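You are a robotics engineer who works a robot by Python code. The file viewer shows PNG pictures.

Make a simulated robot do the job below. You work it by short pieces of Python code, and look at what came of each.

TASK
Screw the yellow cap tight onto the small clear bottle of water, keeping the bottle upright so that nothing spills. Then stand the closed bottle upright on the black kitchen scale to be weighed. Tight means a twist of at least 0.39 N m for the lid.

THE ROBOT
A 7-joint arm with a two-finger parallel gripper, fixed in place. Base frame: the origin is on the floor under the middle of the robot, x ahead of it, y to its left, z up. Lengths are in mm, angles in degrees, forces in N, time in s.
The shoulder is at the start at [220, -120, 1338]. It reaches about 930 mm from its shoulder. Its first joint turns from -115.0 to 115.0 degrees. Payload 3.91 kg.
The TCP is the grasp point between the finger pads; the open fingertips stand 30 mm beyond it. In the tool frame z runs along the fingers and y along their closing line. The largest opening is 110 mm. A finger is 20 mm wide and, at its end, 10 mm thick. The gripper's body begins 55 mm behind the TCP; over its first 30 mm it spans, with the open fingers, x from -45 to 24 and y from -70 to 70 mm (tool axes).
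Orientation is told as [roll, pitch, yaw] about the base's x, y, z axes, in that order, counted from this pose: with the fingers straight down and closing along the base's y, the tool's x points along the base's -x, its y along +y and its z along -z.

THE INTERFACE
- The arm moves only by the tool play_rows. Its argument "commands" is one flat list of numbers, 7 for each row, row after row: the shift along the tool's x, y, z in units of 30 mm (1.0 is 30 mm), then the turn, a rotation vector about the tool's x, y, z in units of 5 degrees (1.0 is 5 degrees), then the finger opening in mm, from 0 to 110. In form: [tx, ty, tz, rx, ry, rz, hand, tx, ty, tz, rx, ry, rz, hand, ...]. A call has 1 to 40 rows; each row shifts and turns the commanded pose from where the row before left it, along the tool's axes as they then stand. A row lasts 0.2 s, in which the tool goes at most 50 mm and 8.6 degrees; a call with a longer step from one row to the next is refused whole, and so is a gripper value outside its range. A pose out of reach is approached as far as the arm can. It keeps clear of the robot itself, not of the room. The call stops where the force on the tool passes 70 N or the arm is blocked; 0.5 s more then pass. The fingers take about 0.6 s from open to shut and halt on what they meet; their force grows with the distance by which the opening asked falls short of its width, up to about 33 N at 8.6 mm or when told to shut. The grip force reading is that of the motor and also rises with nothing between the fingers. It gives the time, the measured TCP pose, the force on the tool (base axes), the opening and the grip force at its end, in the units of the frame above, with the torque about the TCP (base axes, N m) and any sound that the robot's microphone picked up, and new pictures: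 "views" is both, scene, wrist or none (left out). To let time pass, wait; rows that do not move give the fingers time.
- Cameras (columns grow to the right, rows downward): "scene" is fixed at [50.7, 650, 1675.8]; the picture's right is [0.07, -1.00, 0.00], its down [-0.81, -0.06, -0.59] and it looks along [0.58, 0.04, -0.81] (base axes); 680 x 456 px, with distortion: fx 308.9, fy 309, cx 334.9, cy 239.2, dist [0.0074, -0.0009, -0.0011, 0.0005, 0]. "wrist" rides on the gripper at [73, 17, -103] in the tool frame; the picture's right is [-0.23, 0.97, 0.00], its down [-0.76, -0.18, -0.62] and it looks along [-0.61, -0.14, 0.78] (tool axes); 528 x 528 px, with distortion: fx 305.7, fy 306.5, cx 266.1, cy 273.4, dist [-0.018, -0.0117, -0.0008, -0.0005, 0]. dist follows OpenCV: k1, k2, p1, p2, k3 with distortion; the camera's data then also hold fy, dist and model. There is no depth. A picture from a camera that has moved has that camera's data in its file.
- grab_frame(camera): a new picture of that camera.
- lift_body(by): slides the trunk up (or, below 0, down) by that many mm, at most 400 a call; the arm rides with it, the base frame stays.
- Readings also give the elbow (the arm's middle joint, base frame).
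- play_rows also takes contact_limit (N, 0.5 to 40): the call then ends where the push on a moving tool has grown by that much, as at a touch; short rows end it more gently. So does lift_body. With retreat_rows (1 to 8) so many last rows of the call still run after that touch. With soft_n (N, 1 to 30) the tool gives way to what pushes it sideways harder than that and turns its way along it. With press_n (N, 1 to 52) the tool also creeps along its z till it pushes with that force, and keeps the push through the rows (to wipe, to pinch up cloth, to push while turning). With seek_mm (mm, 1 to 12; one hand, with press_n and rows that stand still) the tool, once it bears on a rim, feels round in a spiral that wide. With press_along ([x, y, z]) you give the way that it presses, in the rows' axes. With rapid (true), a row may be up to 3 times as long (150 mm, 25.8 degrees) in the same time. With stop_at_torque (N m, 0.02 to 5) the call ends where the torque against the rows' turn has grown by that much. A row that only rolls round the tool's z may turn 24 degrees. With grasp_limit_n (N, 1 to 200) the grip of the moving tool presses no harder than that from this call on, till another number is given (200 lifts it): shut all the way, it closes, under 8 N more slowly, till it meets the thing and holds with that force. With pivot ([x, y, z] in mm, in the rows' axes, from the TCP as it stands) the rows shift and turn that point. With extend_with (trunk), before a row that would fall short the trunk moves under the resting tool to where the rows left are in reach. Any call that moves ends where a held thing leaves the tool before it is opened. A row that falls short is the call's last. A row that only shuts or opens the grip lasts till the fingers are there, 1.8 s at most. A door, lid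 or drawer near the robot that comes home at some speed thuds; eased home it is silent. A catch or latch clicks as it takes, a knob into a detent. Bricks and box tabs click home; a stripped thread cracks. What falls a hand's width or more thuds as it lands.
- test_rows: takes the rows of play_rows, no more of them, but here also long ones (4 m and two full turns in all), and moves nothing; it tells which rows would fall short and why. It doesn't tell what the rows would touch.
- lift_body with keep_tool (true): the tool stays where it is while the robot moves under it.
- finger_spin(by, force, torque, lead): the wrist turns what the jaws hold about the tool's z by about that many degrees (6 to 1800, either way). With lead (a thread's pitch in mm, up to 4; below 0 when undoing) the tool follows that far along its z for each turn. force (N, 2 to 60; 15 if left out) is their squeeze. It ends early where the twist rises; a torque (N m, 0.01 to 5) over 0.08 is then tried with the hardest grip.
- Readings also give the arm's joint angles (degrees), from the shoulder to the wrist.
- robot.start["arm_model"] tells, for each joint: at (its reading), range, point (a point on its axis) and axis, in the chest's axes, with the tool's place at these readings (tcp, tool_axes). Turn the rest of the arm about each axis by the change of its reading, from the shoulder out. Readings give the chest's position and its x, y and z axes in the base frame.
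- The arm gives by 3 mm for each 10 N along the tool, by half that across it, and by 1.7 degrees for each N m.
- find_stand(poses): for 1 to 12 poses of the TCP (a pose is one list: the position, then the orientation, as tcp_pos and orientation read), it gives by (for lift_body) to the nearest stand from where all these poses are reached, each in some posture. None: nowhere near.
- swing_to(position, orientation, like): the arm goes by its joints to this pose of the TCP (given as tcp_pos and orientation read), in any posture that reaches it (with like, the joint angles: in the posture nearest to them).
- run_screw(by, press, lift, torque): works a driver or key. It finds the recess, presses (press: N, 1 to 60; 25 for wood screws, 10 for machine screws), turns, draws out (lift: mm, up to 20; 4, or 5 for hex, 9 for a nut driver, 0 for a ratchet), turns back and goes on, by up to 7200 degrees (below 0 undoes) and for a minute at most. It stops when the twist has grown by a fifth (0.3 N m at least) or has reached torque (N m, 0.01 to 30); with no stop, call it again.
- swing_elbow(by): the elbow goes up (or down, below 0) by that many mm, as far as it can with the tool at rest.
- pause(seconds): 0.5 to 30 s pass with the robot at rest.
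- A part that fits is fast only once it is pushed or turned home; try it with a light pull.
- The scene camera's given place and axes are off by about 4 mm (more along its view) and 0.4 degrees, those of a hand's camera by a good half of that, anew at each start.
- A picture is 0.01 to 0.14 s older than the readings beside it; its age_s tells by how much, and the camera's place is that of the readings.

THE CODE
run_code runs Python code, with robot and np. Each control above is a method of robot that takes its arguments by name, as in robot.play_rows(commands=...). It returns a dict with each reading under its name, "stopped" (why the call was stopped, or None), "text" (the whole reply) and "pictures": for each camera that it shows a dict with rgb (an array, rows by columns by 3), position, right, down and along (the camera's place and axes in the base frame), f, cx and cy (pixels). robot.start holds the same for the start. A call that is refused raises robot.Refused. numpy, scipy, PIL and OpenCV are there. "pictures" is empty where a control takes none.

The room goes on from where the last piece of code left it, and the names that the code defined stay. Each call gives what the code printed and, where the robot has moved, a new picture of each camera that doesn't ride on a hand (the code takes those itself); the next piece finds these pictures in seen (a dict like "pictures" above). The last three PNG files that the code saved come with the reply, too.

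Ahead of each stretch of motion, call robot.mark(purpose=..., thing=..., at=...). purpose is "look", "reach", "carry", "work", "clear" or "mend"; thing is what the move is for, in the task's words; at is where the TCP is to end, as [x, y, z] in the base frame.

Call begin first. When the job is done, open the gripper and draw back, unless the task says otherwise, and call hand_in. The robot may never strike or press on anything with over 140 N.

Request:
begin()

```text
The code runs in /workdir/runs/start0.
time: 0.0
tcp_pos: [291.2, 383.1, 1337.9]
orientation: [0.0, 0.0, 0.0]
contact_force: [0.1, 0.4, 0.4]
ft_torque: [-0.04, 0.0, -0.03]
finger_gap: 110.1
finger_force: 0.0
joint angles: [-69.7, 25.3, 16.7, 93.9, -8.0, 62.0, 88.7]
elbow: [277.6, 67.6, 1666.4]
trunk travel left (down, up): [-913.0, 77.0]
chest position: [220.8, 0.5, 1337.0]
chest axes: [[1.0, 0.0002, -0.0005], [-0.0002, 1.0, -0.0002], [0.0005, 0.0002, 1.0]]
at 0 s; pictures: scene
```

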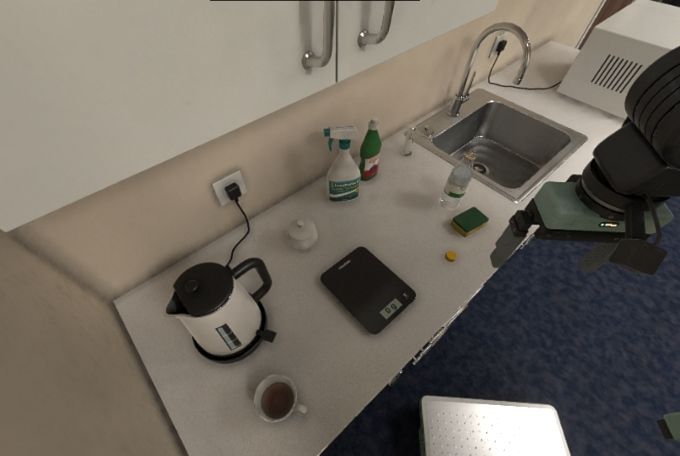

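```python
import cv2, json
from PIL import Image
print({k:(v if k!='pictures' else None) for k,v in robot.start.items()})
s=robot.grab_frame(camera='scene'); w=robot.grab_frame(camera='wrist')
S0=s['pictures']['scene']; W0=w['pictures']['wrist']
print({k:v for k,v in S0.items() if k!='rgb'}); print({k:v for k,v in W0.items() if k!='rgb'})
Image.fromarray(S0['rgb']).crop((400,130,520,280)).resize((960,1200),Image.BICUBIC).save('a.png')
Image.fromarray(S0['rgb']).resize((1360,912),Image.BICUBIC).save('b.png')
Image.fromarray(W0['rgb']).resize((1056,1056),Image.BICUBIC).save('c.png')
```

```text
{'stopped': None, 'text': 'time: 0.0\ntcp_pos: [291.2, 383.1, 1337.9]\norientation: [0.0, 0.0, 0.0]\ncontact_force: [0.1, 0.4, 0.4]\nft_torque: [-0.04, 0.0, -0.03]\nfinger_gap: 110.1\nfinger_force: 0.0\njoint angles: [-69.7, 25.3, 16.7, 93.9, -8.0, 62.0, 88.7]\nelbow: [277.6, 67.6, 1666.4]\ntrunk travel left (down, up): [-913.0, 77.0]\nchest position: [220.8, 0.5, 1337.0]\nchest axes: [[1.0, 0.0002, -0.0005], [-0.0002, 1.0, -0.0002], [0.0005, 0.0002, 1.0]]', 'time': 0.0, 'tcp_pos': [291.2, 383.1, 1337.9], 'orientation': [0.0, 0.0, 0.0], 'contact_force': [0.1, 0.4, 0.4], 'ft_torque': [-0.04, 0.0, -0.03], 'finger_gap': 110.1, 'finger_force': 0.0, 'joint angles': [-69.7, 25.3, 16.7, 93.9, -8.0, 62.0, 88.7], 'elbow': [277.6, 67.6, 1666.4], 'trunk travel left (down, up)': [-913.0, 77.0], 'chest position': [220.8, 0.5, 1337.0], 'chest axes': [[1.0, 0.0002, -0.0005], [-0.0002, 1.0, -0.0002], [0.0005, 0.0002, 1.0]], 'pictures': None, 'arm_model': {'at': [-69.7, 25.27, 16.72, 93.89, -8.01, 62.02, 88.69], 'range': [[-112.0, 112.0], [-18.0, 155.0], [-147.0, 147.0], [2.0, 147.0], [-164.0, 164.0], [-115.0, 115.0], [-172.0, 172.0]], 'point': [[-0.7, -120.2, -99.7], [-0.7, -120.2, 0.3], [16.2, -74.4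, 103.9], [56.8, 67.2, 329.9], [64.7, 180.3, 312.4], [69.5, 383.5, 204.4], [69.6, 383.5, 134.4]], 'axis': [[0.0005, 0.0002, -1.0], [-0.9379, 0.347, -0.0004], [0.1476, 0.4002, 0.9045], [-0.9886, 0.0883, 0.1223], [0.0208, 0.8829, -0.4691], [-0.9997, 0.0232, -0.0008], [0.0008, 0.0002, -1.0]], 'slides': [False, False, False, False, False, False, False], 'tcp': [69.7, 383.5, -0.6], 'tool_axes': [[-1.0, 0.0002, -0.0008], [0.0002, 1.0, 0.0002], [0.0008, 0.0002, -1.0]]}}
{'position': array([  50.7,  650. , 1675.8]), 'right': array([ 0.0689, -0.9976,  0.    ]), 'down': array([-0.8084, -0.0559, -0.586 ]), 'along': array([ 0.5846,  0.0404, -0.8103]), 'f': 308.9, 'cx': 334.9, 'cy': 239.2, 'fy': 309.0, 'dist': array([ 0.0074, -0.0009, -0.0011,  0.0005,  0.    ]), 'model': 'radial', 'age_s': 0.026}
{'position': array([ 218.3,  401.4, 1439.4]), 'right': array([0.2273, 0.9738, 0.0012]), 'down': array([ 0.7616, -0.1785,  0.623 ]), 'along': array([ 0.6069, -0.1407, -0.7822]), 'f': 305.7, 'cx': 266.1, 'cy': 273.4, 'fy': 306.5, 'dist': array([-0.018 , -0.0117, -0.0008, -0.0005,  0.    ]), 'model': 'radial', 'age_s': 0.029}
at 0 s; pictures: a.png, b.png, c.png
```

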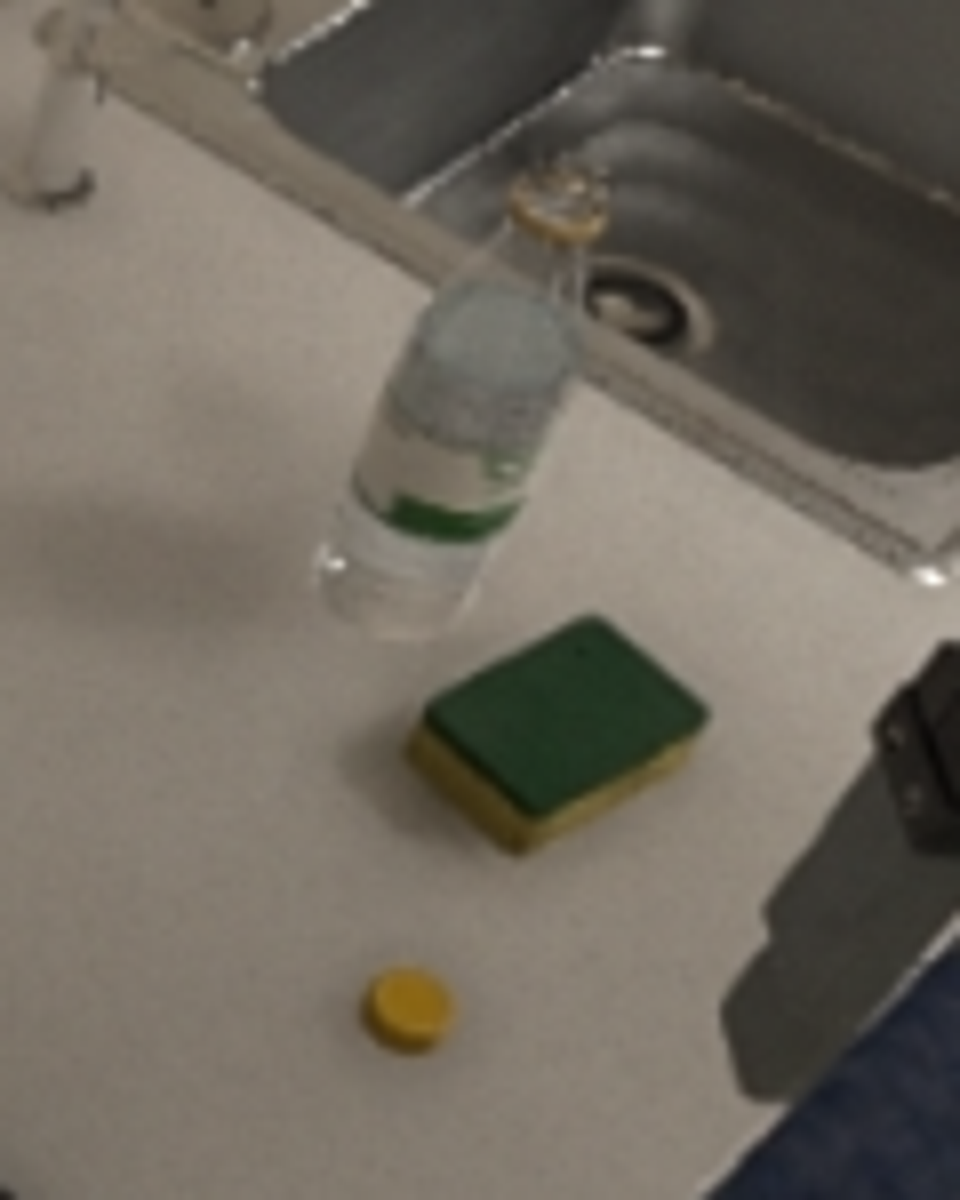

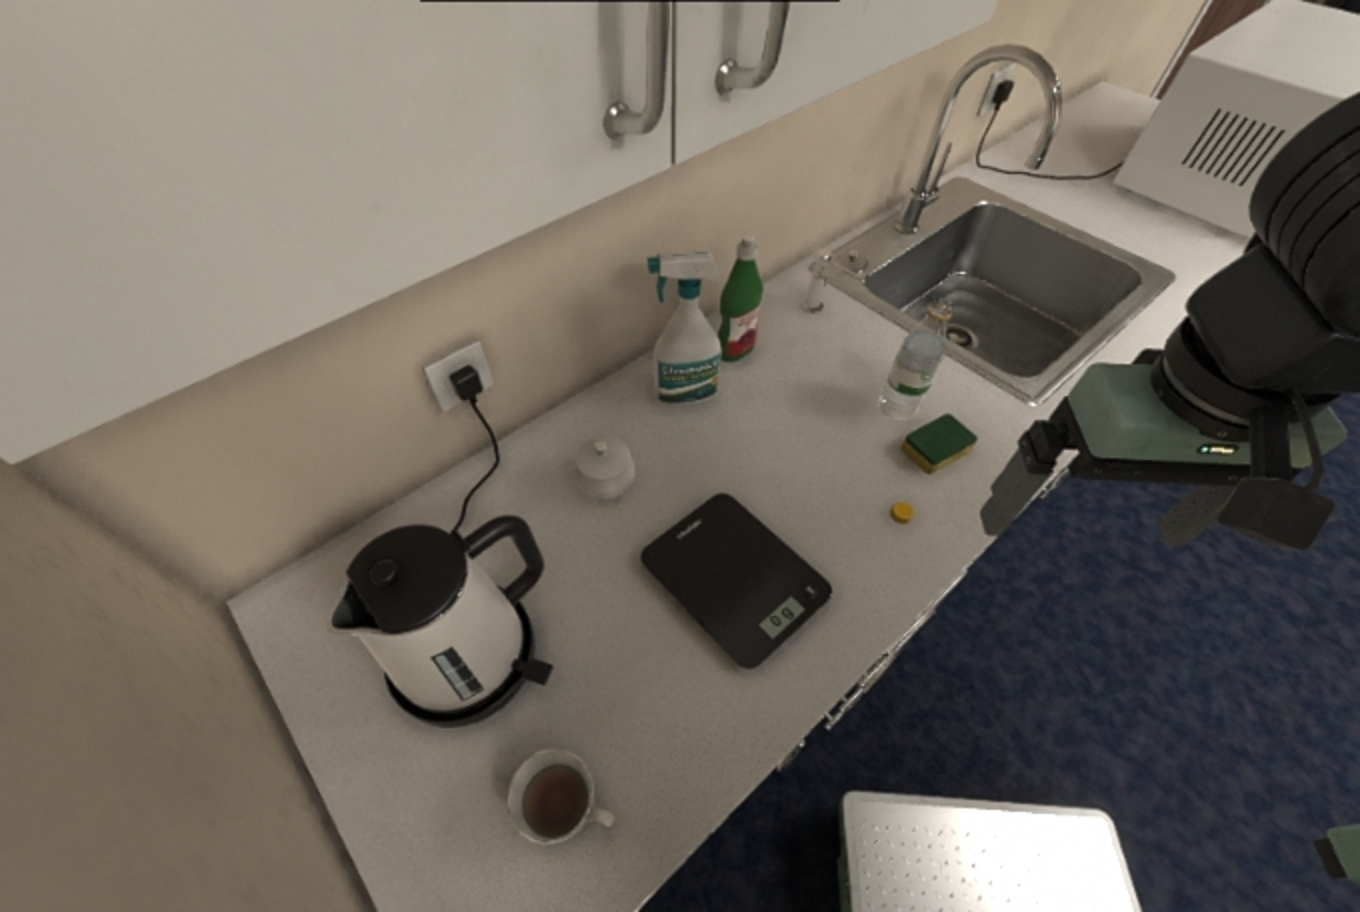

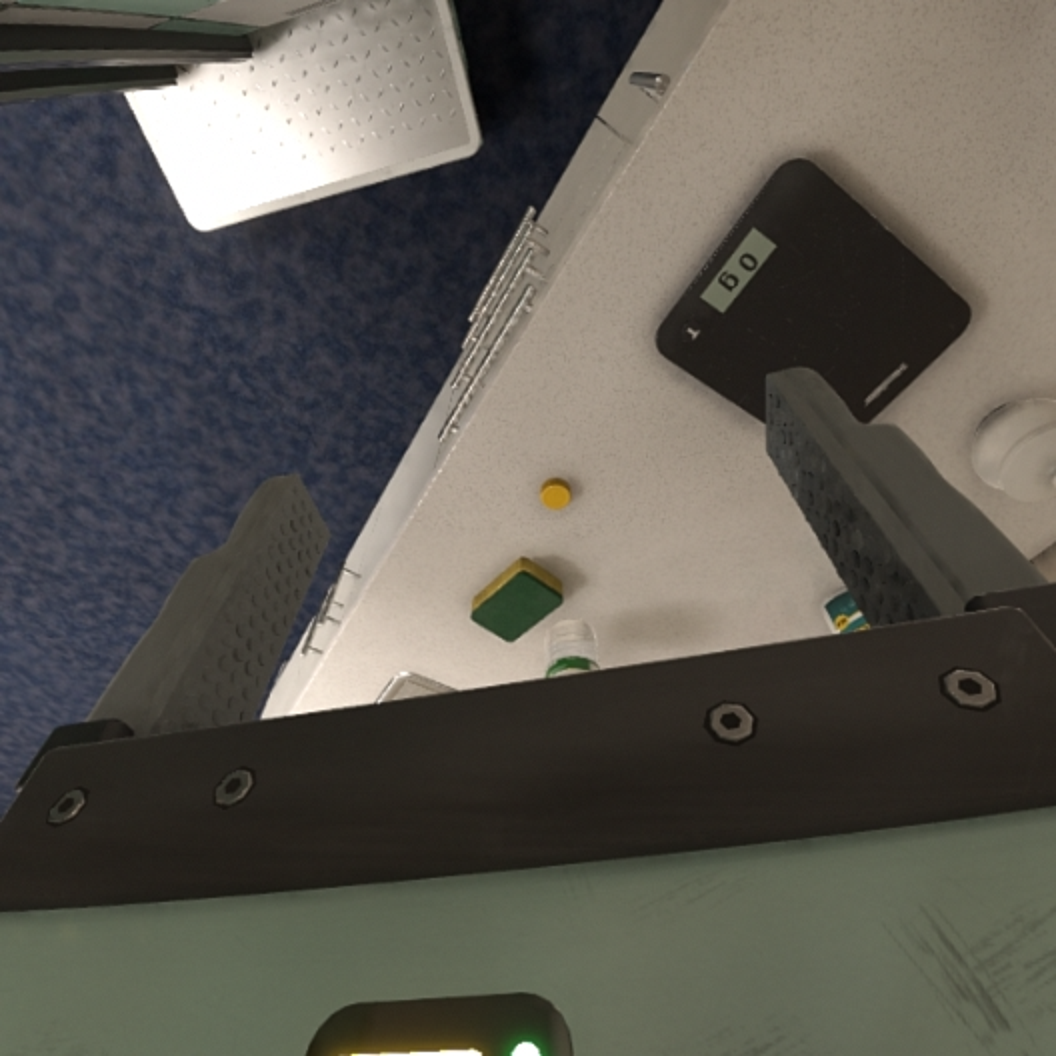

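```python
def ray(P,u,v):
    K=np.array([[P['f'],0,P['cx']],[0,P.get('fy',P['f']),P['cy']],[0,0,1]])
    x,y=cv2.undistortPoints(np.array([[[u,v]]],float),K,np.array(P['dist']))[0,0]
    d=x*np.array(P['right'])+y*np.array(P['down'])+np.array(P['along'])
    return np.array(P['position'],float),d/np.linalg.norm(d)
def proj(P,X):
    X=np.atleast_2d(np.array(X,float))-P['position']
    c=np.stack([X@P['right'],X@P['down'],X@P['along']],1)
    K=np.array([[P['f'],0,P['cx']],[0,P.get('fy',P['f']),P['cy']],[0,0,1]])
    return cv2.projectPoints(c,np.zeros(3),np.zeros(3),K,np.array(P['dist']))[0][:,0]
def tri(*obs):
    A=np.zeros((3,3));b=np.zeros(3);R=[]
    for P,u,v in obs:
        o,d=ray(P,u,v);M=np.eye(3)-np.outer(d,d);A+=M;b+=M@o;R.append((o,M))
    X=np.linalg.solve(A,b)
    return X.round(1),[round(float(np.linalg.norm(M@(X-o))),1) for o,M in R]
def onz(P,u,v,z):
    o,d=ray(P,u,v);return (o+d*(z-o[2])/d[2]).round(1)
def crop(P,box,k,name):
    im=Image.fromarray(P['rgb']).crop(box);im.resize((im.width*k,im.height*k),Image.BICUBIC).save(name)
h=lambda a:(a+0.5)/2-0.5
print('cap',tri((S0,h(902.5),h(511)),(W0,h(556),h(495))))
print('sponge',tri((S0,400+537/8-.5,130+818/8-.5),(W0,h(523),h(571))))
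print('sponge',tri((S0,400+425/8-.5,130+715/8-.5),(W0,h(563),h(597))))
print('sponge',tri((S0,400+712/8-.5,130+712/8-.5),(W0,h(471),h(615))))
print('sponge',tri((S0,400+593/8-.5,130+612/8-.5),(W0,h(512),h(642))))
print('scale T',tri((S0,h(810),h(592)),(W0,h(692),h(332))))
print('scale 0g',tri((S0,h(782),h(618)),(W0,h(738),h(270))))
print('scale logo',tri((S0,h(690),h(528)),(W0,h(886),h(383))))
print('bottle base',tri((S0,h(898),h(405)),(W0,h(572),h(635))))
crop(W0,(220,220,320,350),9,'a.png')
```

```text
cap (array([562.9, 346.2, 917.4]), [0.4, 0.4])
sponge (array([642.7, 292. , 931.1]), [0.1, 0.1])
sponge (array([689. , 327.4, 933.2]), [0.2, 0.2])
sponge (array([698. , 215.8, 930.3]), [2.2, 2.2])
sponge (array([746. , 253.2, 934.9]), [0.3, 0.3])
scale T (array([419.9, 491.2, 929.1]), [1.1, 1.1])
scale 0g (array([378.5, 529.8, 932.3]), [0.3, 0.3])
scale logo (array([501.3, 653.6, 936.3]), [0.3, 0.3])
bottle base (array([773.8, 322.4, 915.1]), [1.9, 1.9])
at 0 s; pictures: a.png
```

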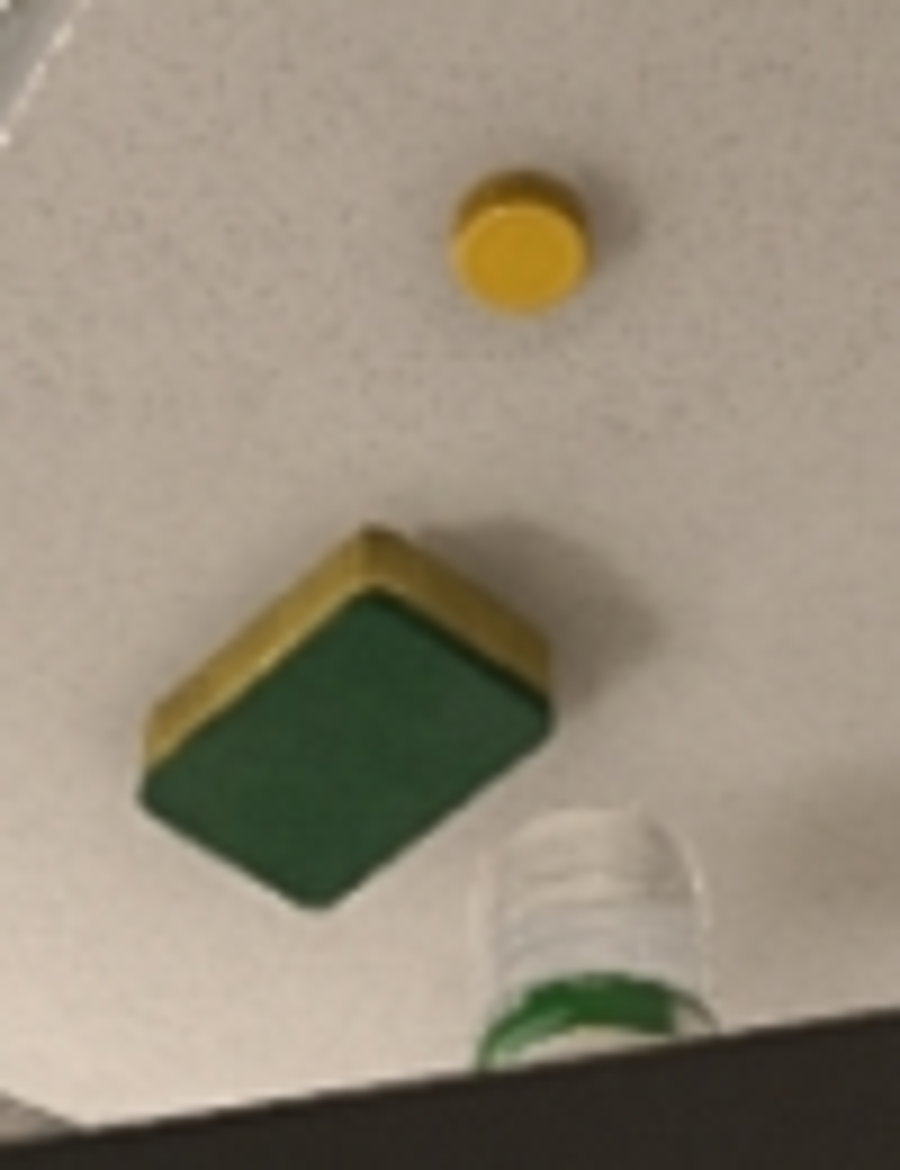

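```python
print('cap top',tri((S0,400+412/8-.5,130+1002/8-.5),(W0,220+520/9-.5,220+256/9-.5)))
print('sponge bottom',tri((S0,400+518/8-.5,130+856/8-.5),(W0,220+374/9-.5,220+525/9-.5)))
for z in (900,905,910): print('base',z,onz(S0,400+392/8-.5,130+585/8-.5,z), onz(W0,220+590/9-.5,220+880/9-.5,z))
for z in range(1060,1130,10): print('ring',onz(S0,400+560/8-.5,130+212/8-.5,z),'mouth',onz(S0,400+568/8-.5,130+185/8-.5,z))
print('wall', [onz(S0,h(u),h(v),903) for u,v in [(228,602),(520,430),(800,265),(1103,82)]])
print('front', [onz(S0,h(u),h(v),903) for u,v in [(640,908),(780,765),(970,565)]], [onz(W0,h(u),h(v),903) for u,v in [(728,0),(440,470),(290,710)]])
for z in (1350,1400,1450): print('cab',z,[onz(S0,h(u),h(v),z) for u,v in [(10,462),(674,164),(990,20)]])
print('scale',[onz(S0,h(u),h(v),930) for u,v in [(722,488),(836,590),(750,672),(636,552)]])
print(robot.find_stand(poses=[[563,346,935,0,0,0],[780,320,1120,0,0,0],[780,320,1160,0,0,0],[450,580,1150,0,0,0]]))
```

```text
cap top (array([566.9, 344.5, 913.8]), [0.6, 0.6])
sponge bottom (array([641.1, 291.8, 908.2]), [0.7, 0.7])
base 900 [789.  315.9 900. ] [786.7 319.  900. ]
base 905 [784.2 318.1 905. ] [781.4 319.8 905. ]
base 910 [779.4 320.2 910. ] [776.2 320.5 910. ]
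ring [ 834.5  293.7 1060. ] mouth [ 850.8  287.7 1060. ]
ring [ 821.8  299.5 1070. ] mouth [ 837.8  293.6 1070. ]
ring [ 809.1  305.3 1080. ] mouth [ 824.8  299.5 1080. ]
ring [ 796.3  311.  1090. ] mouth [ 811.8  305.4 1090. ]
ring [ 783.6  316.8 1100. ] mouth [ 798.8  311.3 1100. ]
ring [ 770.9  322.6 1110. ] mouth [ 785.8  317.1 1110. ]
ring [ 758.1  328.4 1120. ] mouth [ 772.8  323.  1120. ]
wall [array([ 362.7, 1268.4,  903. ]), array([689.7, 940.8, 903. ]), array([1166.8,  460.4,  903. ]), array([2076.4, -439.5,  903. ])]
front [array([ 63.7, 682.2, 903. ]), array([209.8, 534. , 903. ]), array([488.5, 259.9, 903. ])] [array([211.9, 537.4, 903. ]), array([515.1, 235.8, 903. ]), array([ 844.4, -100.4,  903. ])]
cab 1350 [array([ 268.8, 1101.6, 1350. ]), array([ 683.2,  690. , 1350. ]), array([1095.4,  279.9, 1350. ])]
cab 1400 [array([ 235.4, 1032.3, 1400. ]), array([ 586.1,  683.9, 1400. ]), array([ 935.1,  336.7, 1400. ])]
cab 1450 [array([ 201.9,  963. , 1450. ]), array([ 489.1,  677.7, 1450. ]), array([ 774.8,  393.5, 1450. ])]
scale [array([577.5, 610. , 930. ]), array([423.5, 457. , 930. ]), array([306.6, 570.7, 930. ]), array([462. , 725.6, 930. ])]
{'stopped': None, 'text': 'by: None', 'by': None, 'pictures': {}}
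at 0 s; pictures: scene
```

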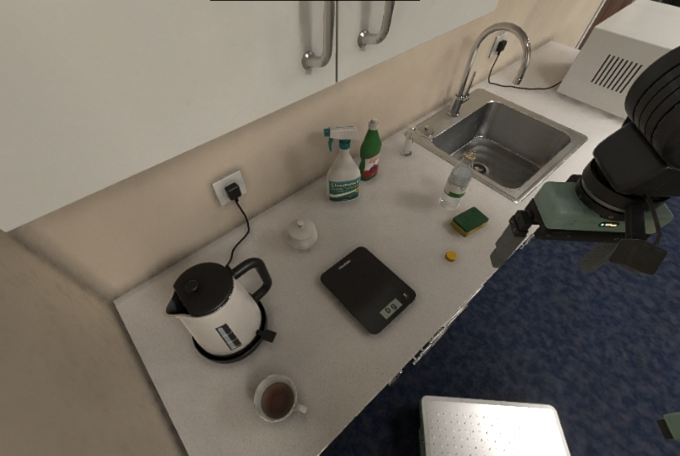

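```python
def fs(*p): return robot.find_stand(poses=[list(map(float,q)) for q in p])['by']
for p in ([566,345,935],[783,319,1125],[783,319,1160],[760,300,1125],[700,350,1125],[650,400,1125],[566,345,1125],[450,590,1150],[440,580,1150],[430,560,1150]):
    print(p,round(np.hypot(p[0]-220,p[1]+120)),[fs(p+[0,0,y]) for y in (0,45,90,-45)])
```

```text
[566, 345, 935] 580 [-200.0, -200.0, -200.0, -200.0]
[783, 319, 1125] 714 [None, None, None, None]
[783, 319, 1160] 714 [None, None, None, None]
[760, 300, 1125] 684 [0.0, 0.0, 0.0, 0.0]
[700, 350, 1125] 672 [0.0, 0.0, 0.0, 0.0]
[650, 400, 1125] 675 [0.0, 0.0, 0.0, 0.0]
[566, 345, 1125] 580 [0.0, 0.0, 0.0, 0.0]
[450, 590, 1150] 746 [None, None, None, None]
[440, 580, 1150] 734 [None, None, None, None]
[430, 560, 1150] 712 [None, None, None, None]
at 0 s; pictures: scene
```

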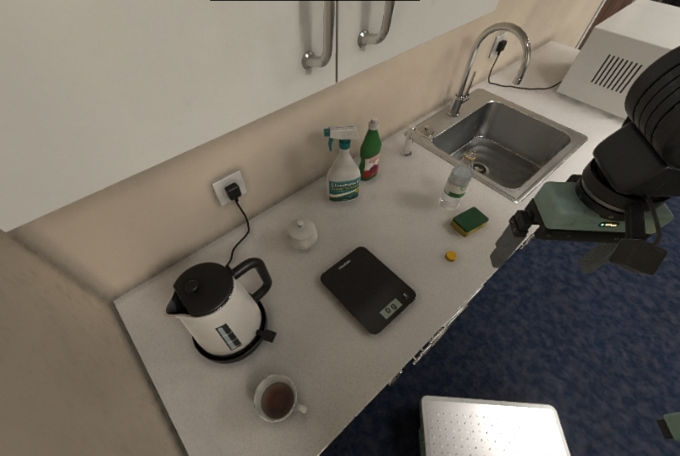

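```python
from scipy.spatial.transform import Rotation as Rot, Slerp
R0=np.diag([-1.,1,-1])
def RM(o): return Rot.from_euler('xyz',o,degrees=True).as_matrix()@R0
def rows_from(poses,p,R):
    out=[]
    for q,Q,g in poses:
        out+=list(R.T@(np.array(q)-p)/30)+list(Rot.from_matrix(R.T@Q).as_rotvec(degrees=True)/5)+[g]
        p,R=np.array(q,float),Q
    return [float(x) for x in out]
last=robot.start
def cur(): return np.array(last['tcp_pos'],float),RM(last['orientation'])
P=[[770,309,1130,0,-25,40],[770,309,1175,0,-25,40],[494,419,1130,0,-25,60],[566,345,935,0,0,128],[500,430,1150,0,0,128],[500,430,1130,0,0,-60],[446,585,1160,0,-30,70],[446,585,1190,0,-30,70]]
print([fs(p) for p in P],fs(*P))
print(robot.test_rows(commands=rows_from([(p[:3],RM(p[3:]),60) for p in P],*cur()))['text'])
```

```text
[0.0, 0.0, 0.0, -200.0, 0.0, 0.0, 0.0, 0.0] 0.0
would fall short: row 6, 7, 8 (row 6: joint 7 at its end (1 is at the shoulder); short by 3.0 mm and 24.0 degrees; another posture of the arm reaches the last pose; with extend_with the robot looks for a place from which the rows are in reach)
at 0 s; pictures: scene
```

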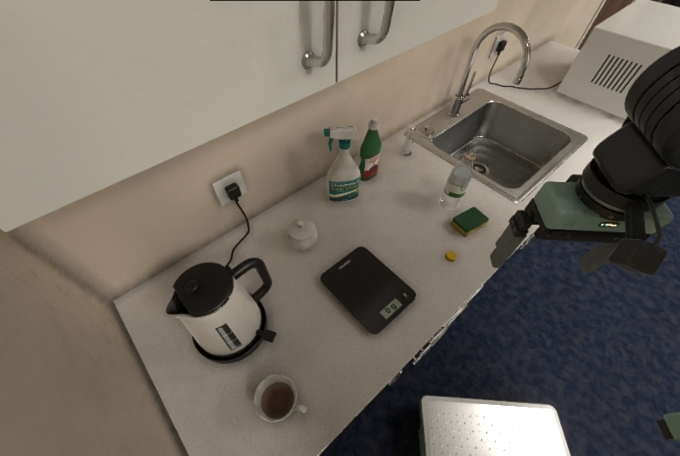

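```python
from scipy.interpolate import BSpline
def path(pts,o0,o1,g0,g1,vmax=40,wmax=7.5,rot_span=(0,1),g_span=(0,1),nmin=4):
    """smooth curve with pts as control points; euler angles and opening blended on the way"""
    pts=np.array(pts,float);n=len(pts);k=min(2,n-1)
    t=np.r_[[0]*k,np.linspace(0,1,n-k+1),[1]*k]
    C=BSpline(t,pts,k)(np.linspace(0,1,600));L=np.r_[0,np.cumsum(np.linalg.norm(np.diff(C,axis=0),axis=1))]+np.linspace(0,1e-6,600)
    o0=np.array(o0,float);o1=np.array(o1,float)
    for N in range(nmin,41):
        u=(np.arange(N)+.5)/N;v=np.sin(np.pi/2*np.clip(np.minimum(u,1-u)/0.33,0,1))**1.3;s=np.cumsum(v)/v.sum()
        out=[]
        for x in s:
            a=np.clip((x-rot_span[0])/(rot_span[1]-rot_span[0]),0,1);b=np.clip((x-g_span[0])/(g_span[1]-g_span[0]),0,1)
            out.append((np.array([np.interp(x*L[-1],L,C[:,i]) for i in range(3)]),RM(o0+(o1-o0)*a),g0+(g1-g0)*b))
        r=np.array(rows_from(out,pts[0],RM(o0))).reshape(-1,7)
        if np.linalg.norm(r[:,:3],axis=1).max()*30<=vmax and np.linalg.norm(r[:,3:6],axis=1).max()*5<=wmax: break
    return [float(x) for x in r.ravel()]
def play(c,**k):
    global last
    last=robot.play_rows(commands=c,**k);print(last['text']);return last
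oG=[0,-25,42];zt=RM(oG)[:,2]
pre=np.array([783,319,1103])-105*zt
p=np.array(last['tcp_pos'])
c=path([p,pre-70*zt-np.array([40,0,0]),pre],last['orientation'],oG,110,70,vmax=45)
print(pre,len(c)//7,robot.test_rows(commands=c)['text'])
robot.mark(purpose='reach',thing='small clear bottle of water',at=pre.tolist())
r=play(c,views='both')
W1=robot.grab_frame(camera='wrist')['pictures']['wrist'];S1=r['pictures']['scene']
crop(W1,(0,0,528,528),2,'a.png')
```

```text
[ 750.02300969  289.30738456 1198.16231764] 16 every row is in reach
time: 4.3
tcp_pos: [747.5, 290.1, 1198.8]
orientation: [0.3, -25.1, 42.1]
contact_force: [-0.7, 0.0, -0.2]
ft_torque: [0.01, -0.03, -0.02]
finger_gap: 70.9
finger_force: 0.0
joint angles: [-25.5, 47.2, 18.4, 85.0, -24.5, 25.8, 13.1]
elbow: [493.5, 24.3, 1572.0]
joints allow a turn about the tool's z of: [220.0, -210.0]
trunk travel left (down, up): [-913.0, 77.0]
chest position: [221.9, -0.9, 1338.2]
chest axes: [[1.0, 0.0, -0.0011], [0.0, 1.0, 0.0], [0.0011, 0.0, 1.0]]
at 4 s; pictures: scene, a.png
```

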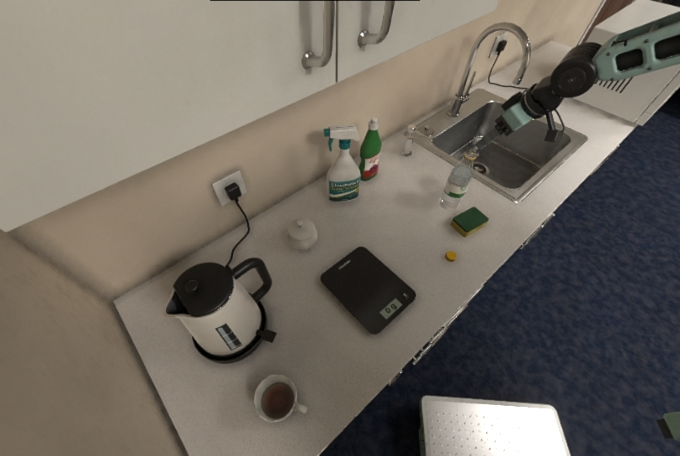

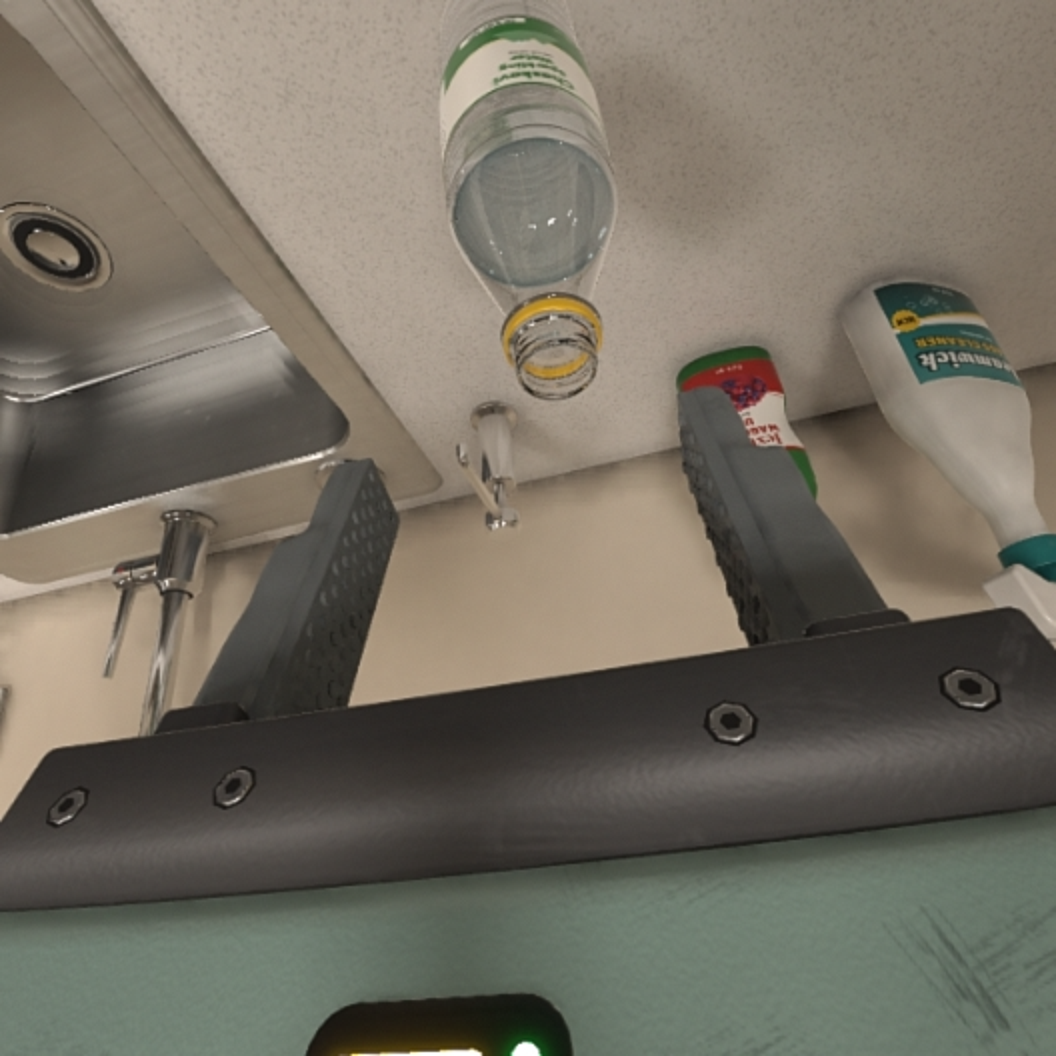

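```python
def avg(cam,n=6):
    global last
    fr=[robot.grab_frame(camera=cam) for _ in range(n)]
    P=dict(fr[-1]['pictures'][cam]);P['rgb']=np.mean([f['pictures'][cam]['rgb'] for f in fr],0).round().astype(np.uint8);P['reply']={k:v for k,v in fr[-1].items() if k!='pictures'}
    return P
W1=avg('wrist');S1=avg('scene');print(W1['reply'],W1['position'])
crop(W1,(236,130,316,210),12,'a.png');crop(S1,(450,140,490,180),24,'b.png')
```

```text
{'stopped': None, 'text': 'taken', 'taken': ''} [ 656.3  227.9 1259.1]
at 4 s; pictures: a.png, b.png
```

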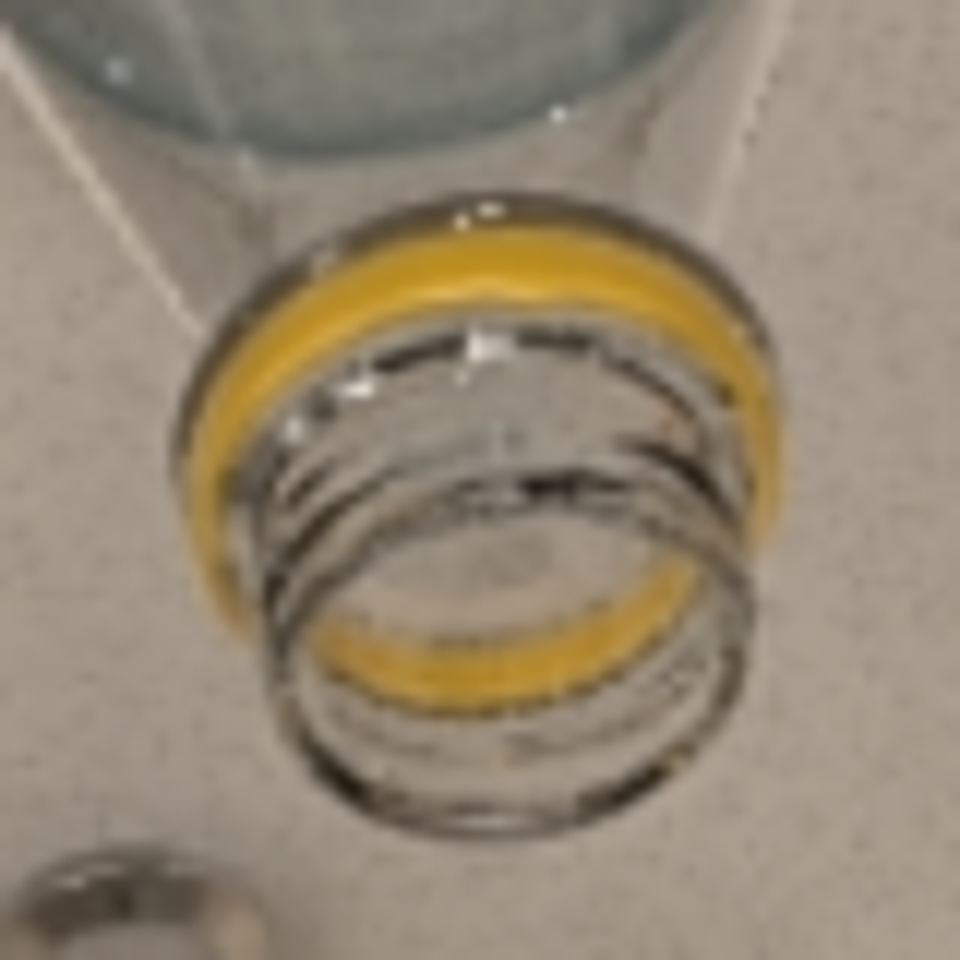

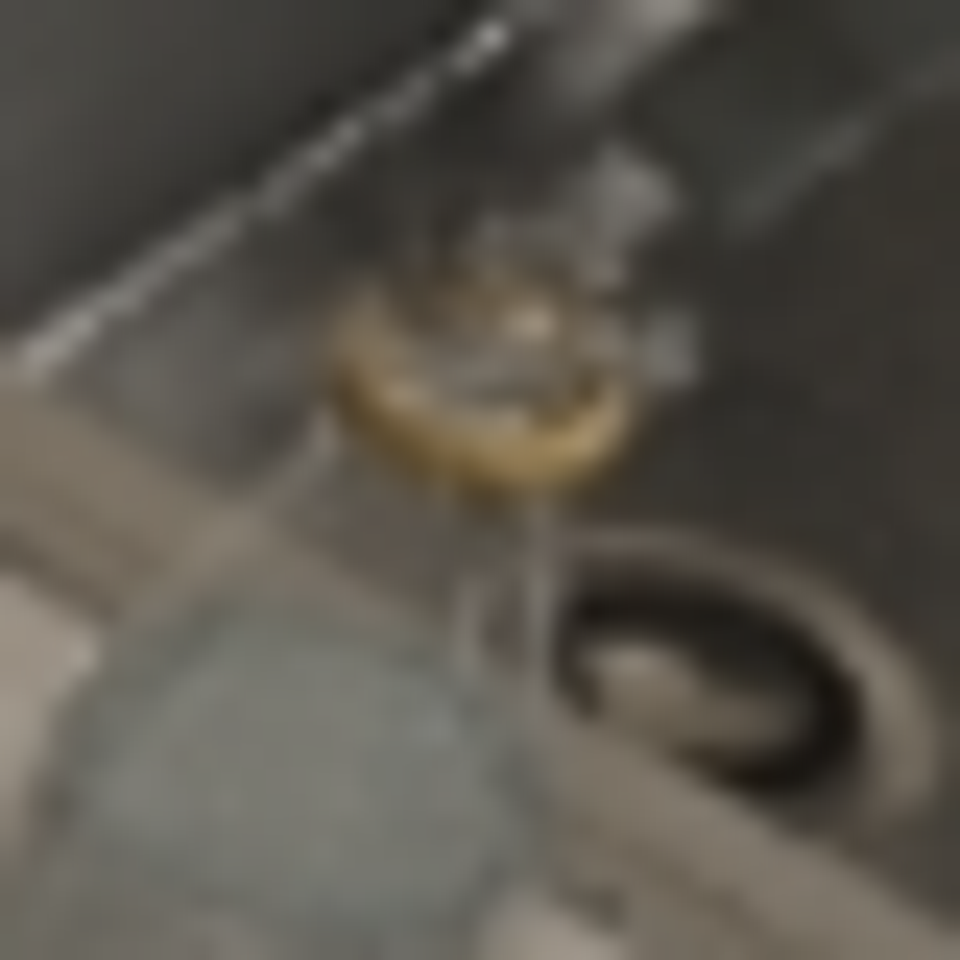

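```python
def px(box,k,u,v): return box[0]+u/k-.5,box[1]+v/k-.5
bw=(236,130);bs=(450,140)
print('ring',tri((W1,*px(bw,12,484,485)),(S1,*px(bs,24,485,372))))
def circ(P,pts,z):
    Q=np.array([ (lambda o,d:o+d*(z-o[2])/d[2])(*ray(P,*q)) for q in pts])[:,:2]
    A=np.c_[2*Q,np.ones(len(Q))];s=np.linalg.lstsq(A,(Q**2).sum(1),rcond=None)[0];r=np.sqrt(s[2]+s[:2]@s[:2])
    return s[:2].round(2),round(2*r,2),round(float(np.std(np.linalg.norm(Q-s[:2],axis=1))),2)
mouth=[px(bw,12,*q) for q in [(268,680),(310,780),(400,828),(490,840),(600,820),(700,755),(753,630),(715,530),(560,468),(420,490),(310,570)]]
ring=[px(bw,12,*q) for q in [(168,470),(210,340),(330,240),(500,192),(650,225),(745,310),(785,420)]]
for z in range(1094,1120,3): print(z,circ(W1,mouth,z),circ(W1,ring,z))
def overlay(P,box,k,circs,name,segs=()):
    im=Image.fromarray(P['rgb']).crop(box);im=np.array(im.resize((im.width*k,im.height*k),Image.BICUBIC))
    a=np.linspace(0,2*np.pi,60)
    for (x,y,z),d in circs:
        q=(proj(P,np.c_[x+d/2*np.cos(a),y+d/2*np.sin(a),0*a+z])+.5-box[:2])*k
        cv2.polylines(im,[q.round().astype(np.int32)],True,(255,0,0),1,cv2.LINE_AA)
    for sg in segs:
        q=(proj(P,sg)+.5-box[:2])*k;cv2.polylines(im,[q.round().astype(np.int32)],False,(0,255,255),1,cv2.LINE_AA)
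    Image.fromarray(im).save(name)
def pads(g=None):
    p,R=cur();g=last['finger_gap'] if g is None else g
    return [np.array([p+R@np.array([x,s*g/2,z]) for x,z in [(10,-20),(10,30),(-10,30),(-10,-20)]]) for s in (1,-1)]
overlay(W1,(100,130,440,380),3,[],'a.png',pads())
```

```text
ring (array([ 774.4,  321.2, 1109.6]), [0.8, 0.8])
1094 (array([798.09, 340.11]), np.float64(32.56), 0.4) (array([783.59, 328.34]), np.float64(36.73), 0.22)
1097 (array([795.51, 338.07]), np.float64(31.97), 0.39) (array([781.27, 326.52]), np.float64(36.07), 0.22)
1100 (array([792.93, 336.03]), np.float64(31.38), 0.38) (array([778.96, 324.69]), np.float64(35.4), 0.21)
1103 (array([790.36, 333.99]), np.float64(30.79), 0.38) (array([776.65, 322.86]), np.float64(34.73), 0.21)
1106 (array([787.78, 331.95]), np.float64(30.19), 0.37) (array([774.34, 321.04]), np.float64(34.06), 0.21)
1109 (array([785.2 , 329.91]), np.float64(29.6), 0.36) (array([772.02, 319.21]), np.float64(33.4), 0.2)
1112 (array([782.63, 327.87]), np.float64(29.01), 0.35) (array([769.71, 317.39]), np.float64(32.73), 0.2)
1115 (array([780.05, 325.83]), np.float64(28.42), 0.35) (array([767.4 , 315.56]), np.float64(32.06), 0.19)
1118 (array([777.47, 323.79]), np.float64(27.83), 0.34) (array([765.08, 313.74]), np.float64(31.39), 0.19)
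at 4 s; pictures: a.png
```

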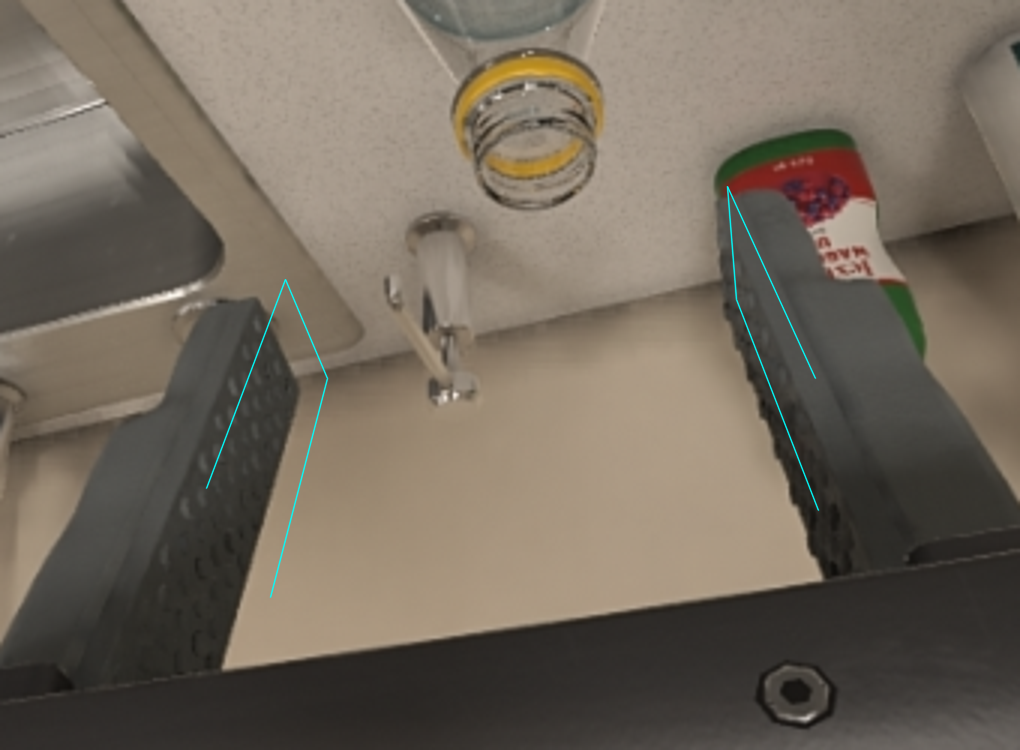

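```python
tg=np.array([771,322,1112])-22*zt
c=path([last['tcp_pos'],tg],last['orientation'],oG,70,56,vmax=22)
robot.mark(purpose='reach',thing='small clear bottle of water',at=tg.tolist())
print(tg);r=play(c)
W2=avg('wrist');S2=avg('scene')
overlay(W2,(0,0,528,528),2,[],'a.png',pads());crop(W2,(200,170,330,290),8,'b.png')
```

```text
[ 764.09053536  315.7786901  1131.93877131]
time: 5.7
tcp_pos: [766.6, 316.4, 1130.2]
orientation: [-0.5, -24.9, 41.8]
contact_force: [-0.4, 0.9, -0.2]
ft_torque: [0.03, 0.02, 0.01]
finger_gap: 57.1
finger_force: 0.1
joint angles: [-29.7, 57.0, 14.9, 76.8, -25.7, 23.8, 14.8]
elbow: [512.4, 58.2, 1513.0]
joints allow a turn about the tool's z of: [220.0, -210.0]
trunk travel left (down, up): [-913.0, 77.0]
chest position: [222.0, -0.8, 1338.2]
chest axes: [[1.0, 0.0, -0.0011], [0.0, 1.0, -0.0001], [0.0011, 0.0001, 1.0]]
at 6 s; pictures: scene, a.png, b.png
```

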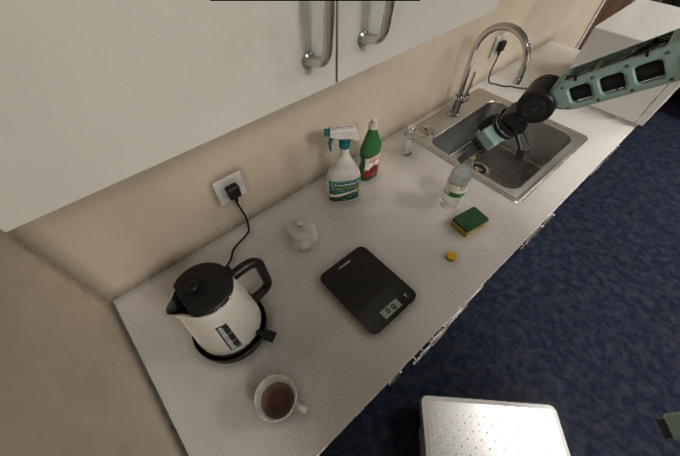

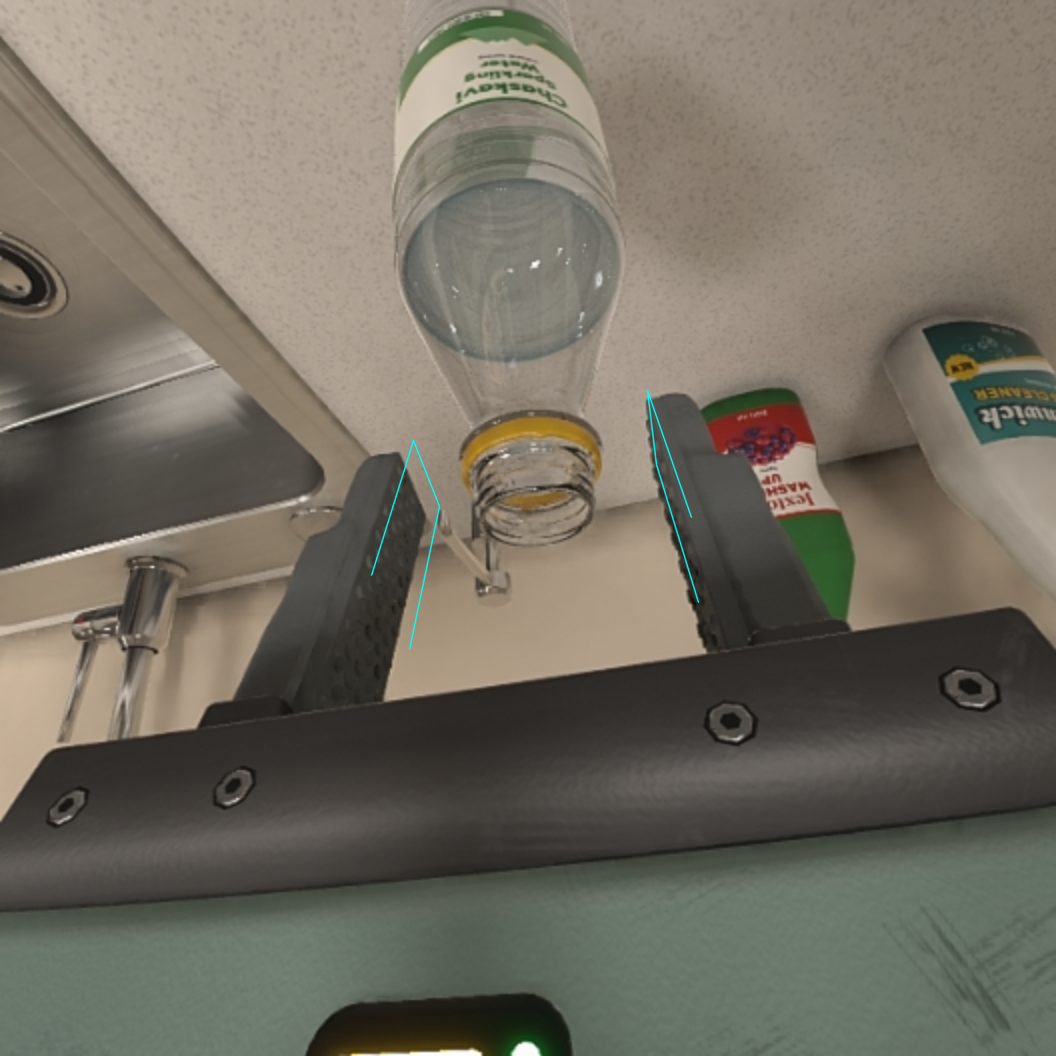

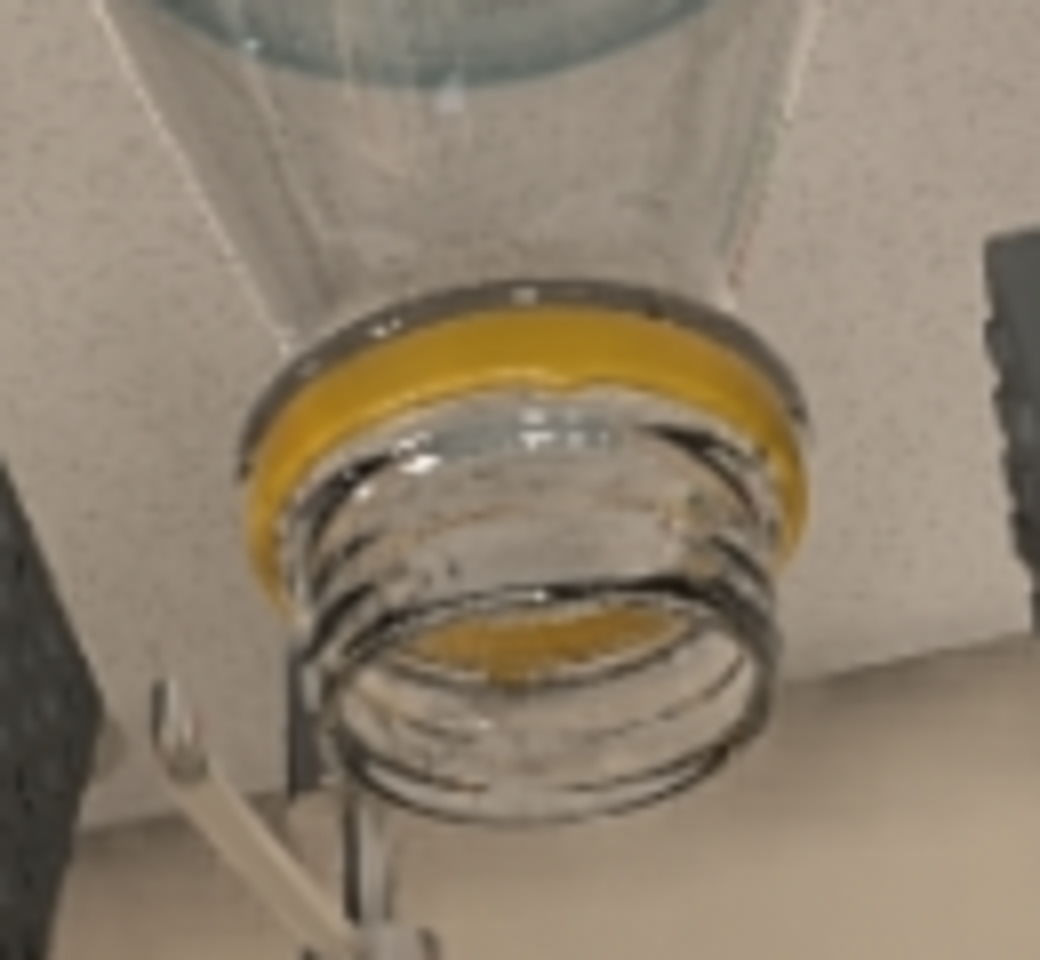

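```python
b2=(200,170)
mouth2=[px(b2,8,*q) for q in [(316,720),(360,785),(440,820),(520,828),(620,815),(720,772),(777,680),(750,615),(660,582),(540,585),(420,615),(345,665)]]
ring2=[px(b2,8,*q) for q in [(235,480),(265,395),(340,335),(430,295),(540,278),(660,288),(750,335),(800,395),(810,435)]]
for z in range(1112,1134,3): print(z,circ(W1,mouth,z),circ(W2,mouth2,z))
for z in range(1097,1118,3): print(z,circ(W1,ring,z),circ(W2,ring2,z))
def apply(c,p,R):
    p=np.array(p,float)
    for r_ in np.array(c).reshape(-1,7):
        p=p+R@r_[:3]*30;R=R@Rot.from_rotvec(r_[3:6]*5,degrees=True).as_matrix()
    return p,R
def eul(R): return Rot.from_matrix(R@R0).as_euler('xyz',degrees=True)
cp,cR=apply(c,pre,RM(oG));print(cp,eul(cR))
p,R=cur()
for z in (1106,1109,1112): print(R.T@(np.r_[circ(W2,ring2,z)[0],z]-p))
print(R.T@(W2['position']-p))
```

```text
1112 (array([782.63, 327.87]), np.float64(29.01), 0.35) (array([791.35, 332.99]), np.float64(31.73), 0.43)
1115 (array([780.05, 325.83]), np.float64(28.42), 0.35) (array([786.93, 330.1 ]), np.float64(30.54), 0.41)
1118 (array([777.47, 323.79]), np.float64(27.83), 0.34) (array([782.5 , 327.22]), np.float64(29.36), 0.39)
1121 (array([774.9 , 321.76]), np.float64(27.24), 0.33) (array([778.08, 324.33]), np.float64(28.17), 0.38)
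1124 (array([772.32, 319.72]), np.float64(26.64), 0.32) (array([773.65, 321.44]), np.float64(26.99), 0.36)
1127 (array([769.75, 317.68]), np.float64(26.05), 0.32) (array([769.23, 318.55]), np.float64(25.8), 0.35)
1130 (array([767.17, 315.64]), np.float64(25.46), 0.31) (array([764.8 , 315.67]), np.float64(24.62), 0.33)
1133 (array([764.59, 313.6 ]), np.float64(24.87), 0.3) (array([760.38, 312.78]), np.float64(23.43), 0.31)
1097 (array([781.27, 326.52]), np.float64(36.07), 0.22) (array([785.63, 328.95]), np.float64(38.07), 0.17)
1100 (array([778.96, 324.69]), np.float64(35.4), 0.21) (array([782.08, 326.64]), np.float64(36.87), 0.16)
1103 (array([776.65, 322.86]), np.float64(34.73), 0.21) (array([778.53, 324.34]), np.float64(35.68), 0.16)
1106 (array([774.34, 321.04]), np.float64(34.06), 0.21) (array([774.98, 322.03]), np.float64(34.48), 0.15)
1109 (array([772.02, 319.21]), np.float64(33.4), 0.2) (array([771.43, 319.73]), np.float64(33.28), 0.15)
1112 (array([769.71, 317.39]), np.float64(32.73), 0.2) (array([767.88, 317.42]), np.float64(32.08), 0.14)
1115 (array([767.4 , 315.56]), np.float64(32.06), 0.19) (array([764.34, 315.11]), np.float64(30.88), 0.14)
[ 766.8403933   314.60601398 1131.21293491] [ -0.29994903 -24.90047568  41.89950509]
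[ 1.11892887 -1.16016722 26.17180372]
[ 3.64677967 -0.54769874 21.6854519 ]
[ 6.18067621  0.05729078 17.1963589 ]
[  73.90935845   16.30620303 -102.91795022]
at 6 s; pictures: none, as the robot has not moved
```

```python
def play(c,**k):
    global last,cp,cR
    last=robot.play_rows(commands=c,**k);print(last['text'])
    if last['stopped']: cp,cR=cur()
    else: cp,cR=apply(c,cp,cR)
    return last
r=play([2/30,1.5/30,0,0,0,0,44, 0,0,0,0,0,0,0])
W3=avg('wrist',3)
overlay(W3,(0,0,528,528),2,[],'a.png',pads())
```

```text
time: 6.8
tcp_pos: [764.4, 317.0, 1129.9]
orientation: [-0.4, -24.9, 41.8]
contact_force: [-0.1, 1.1, 0.6]
ft_torque: [0.0, -0.03, -0.01]
finger_gap: 24.9
finger_force: 33.2
joint angles: [-29.8, 56.8, 14.8, 77.3, -25.6, 23.5, 15.0]
elbow: [511.6, 54.3, 1518.2]
joints allow a turn about the tool's z of: [220.0, -210.0]
trunk travel left (down, up): [-913.0, 77.0]
chest position: [221.9, -0.8, 1338.2]
chest axes: [[1.0, 0.0, -0.0011], [0.0, 1.0, -0.0001], [0.0011, 0.0001, 1.0]]
at 7 s; pictures: scene, a.png
```

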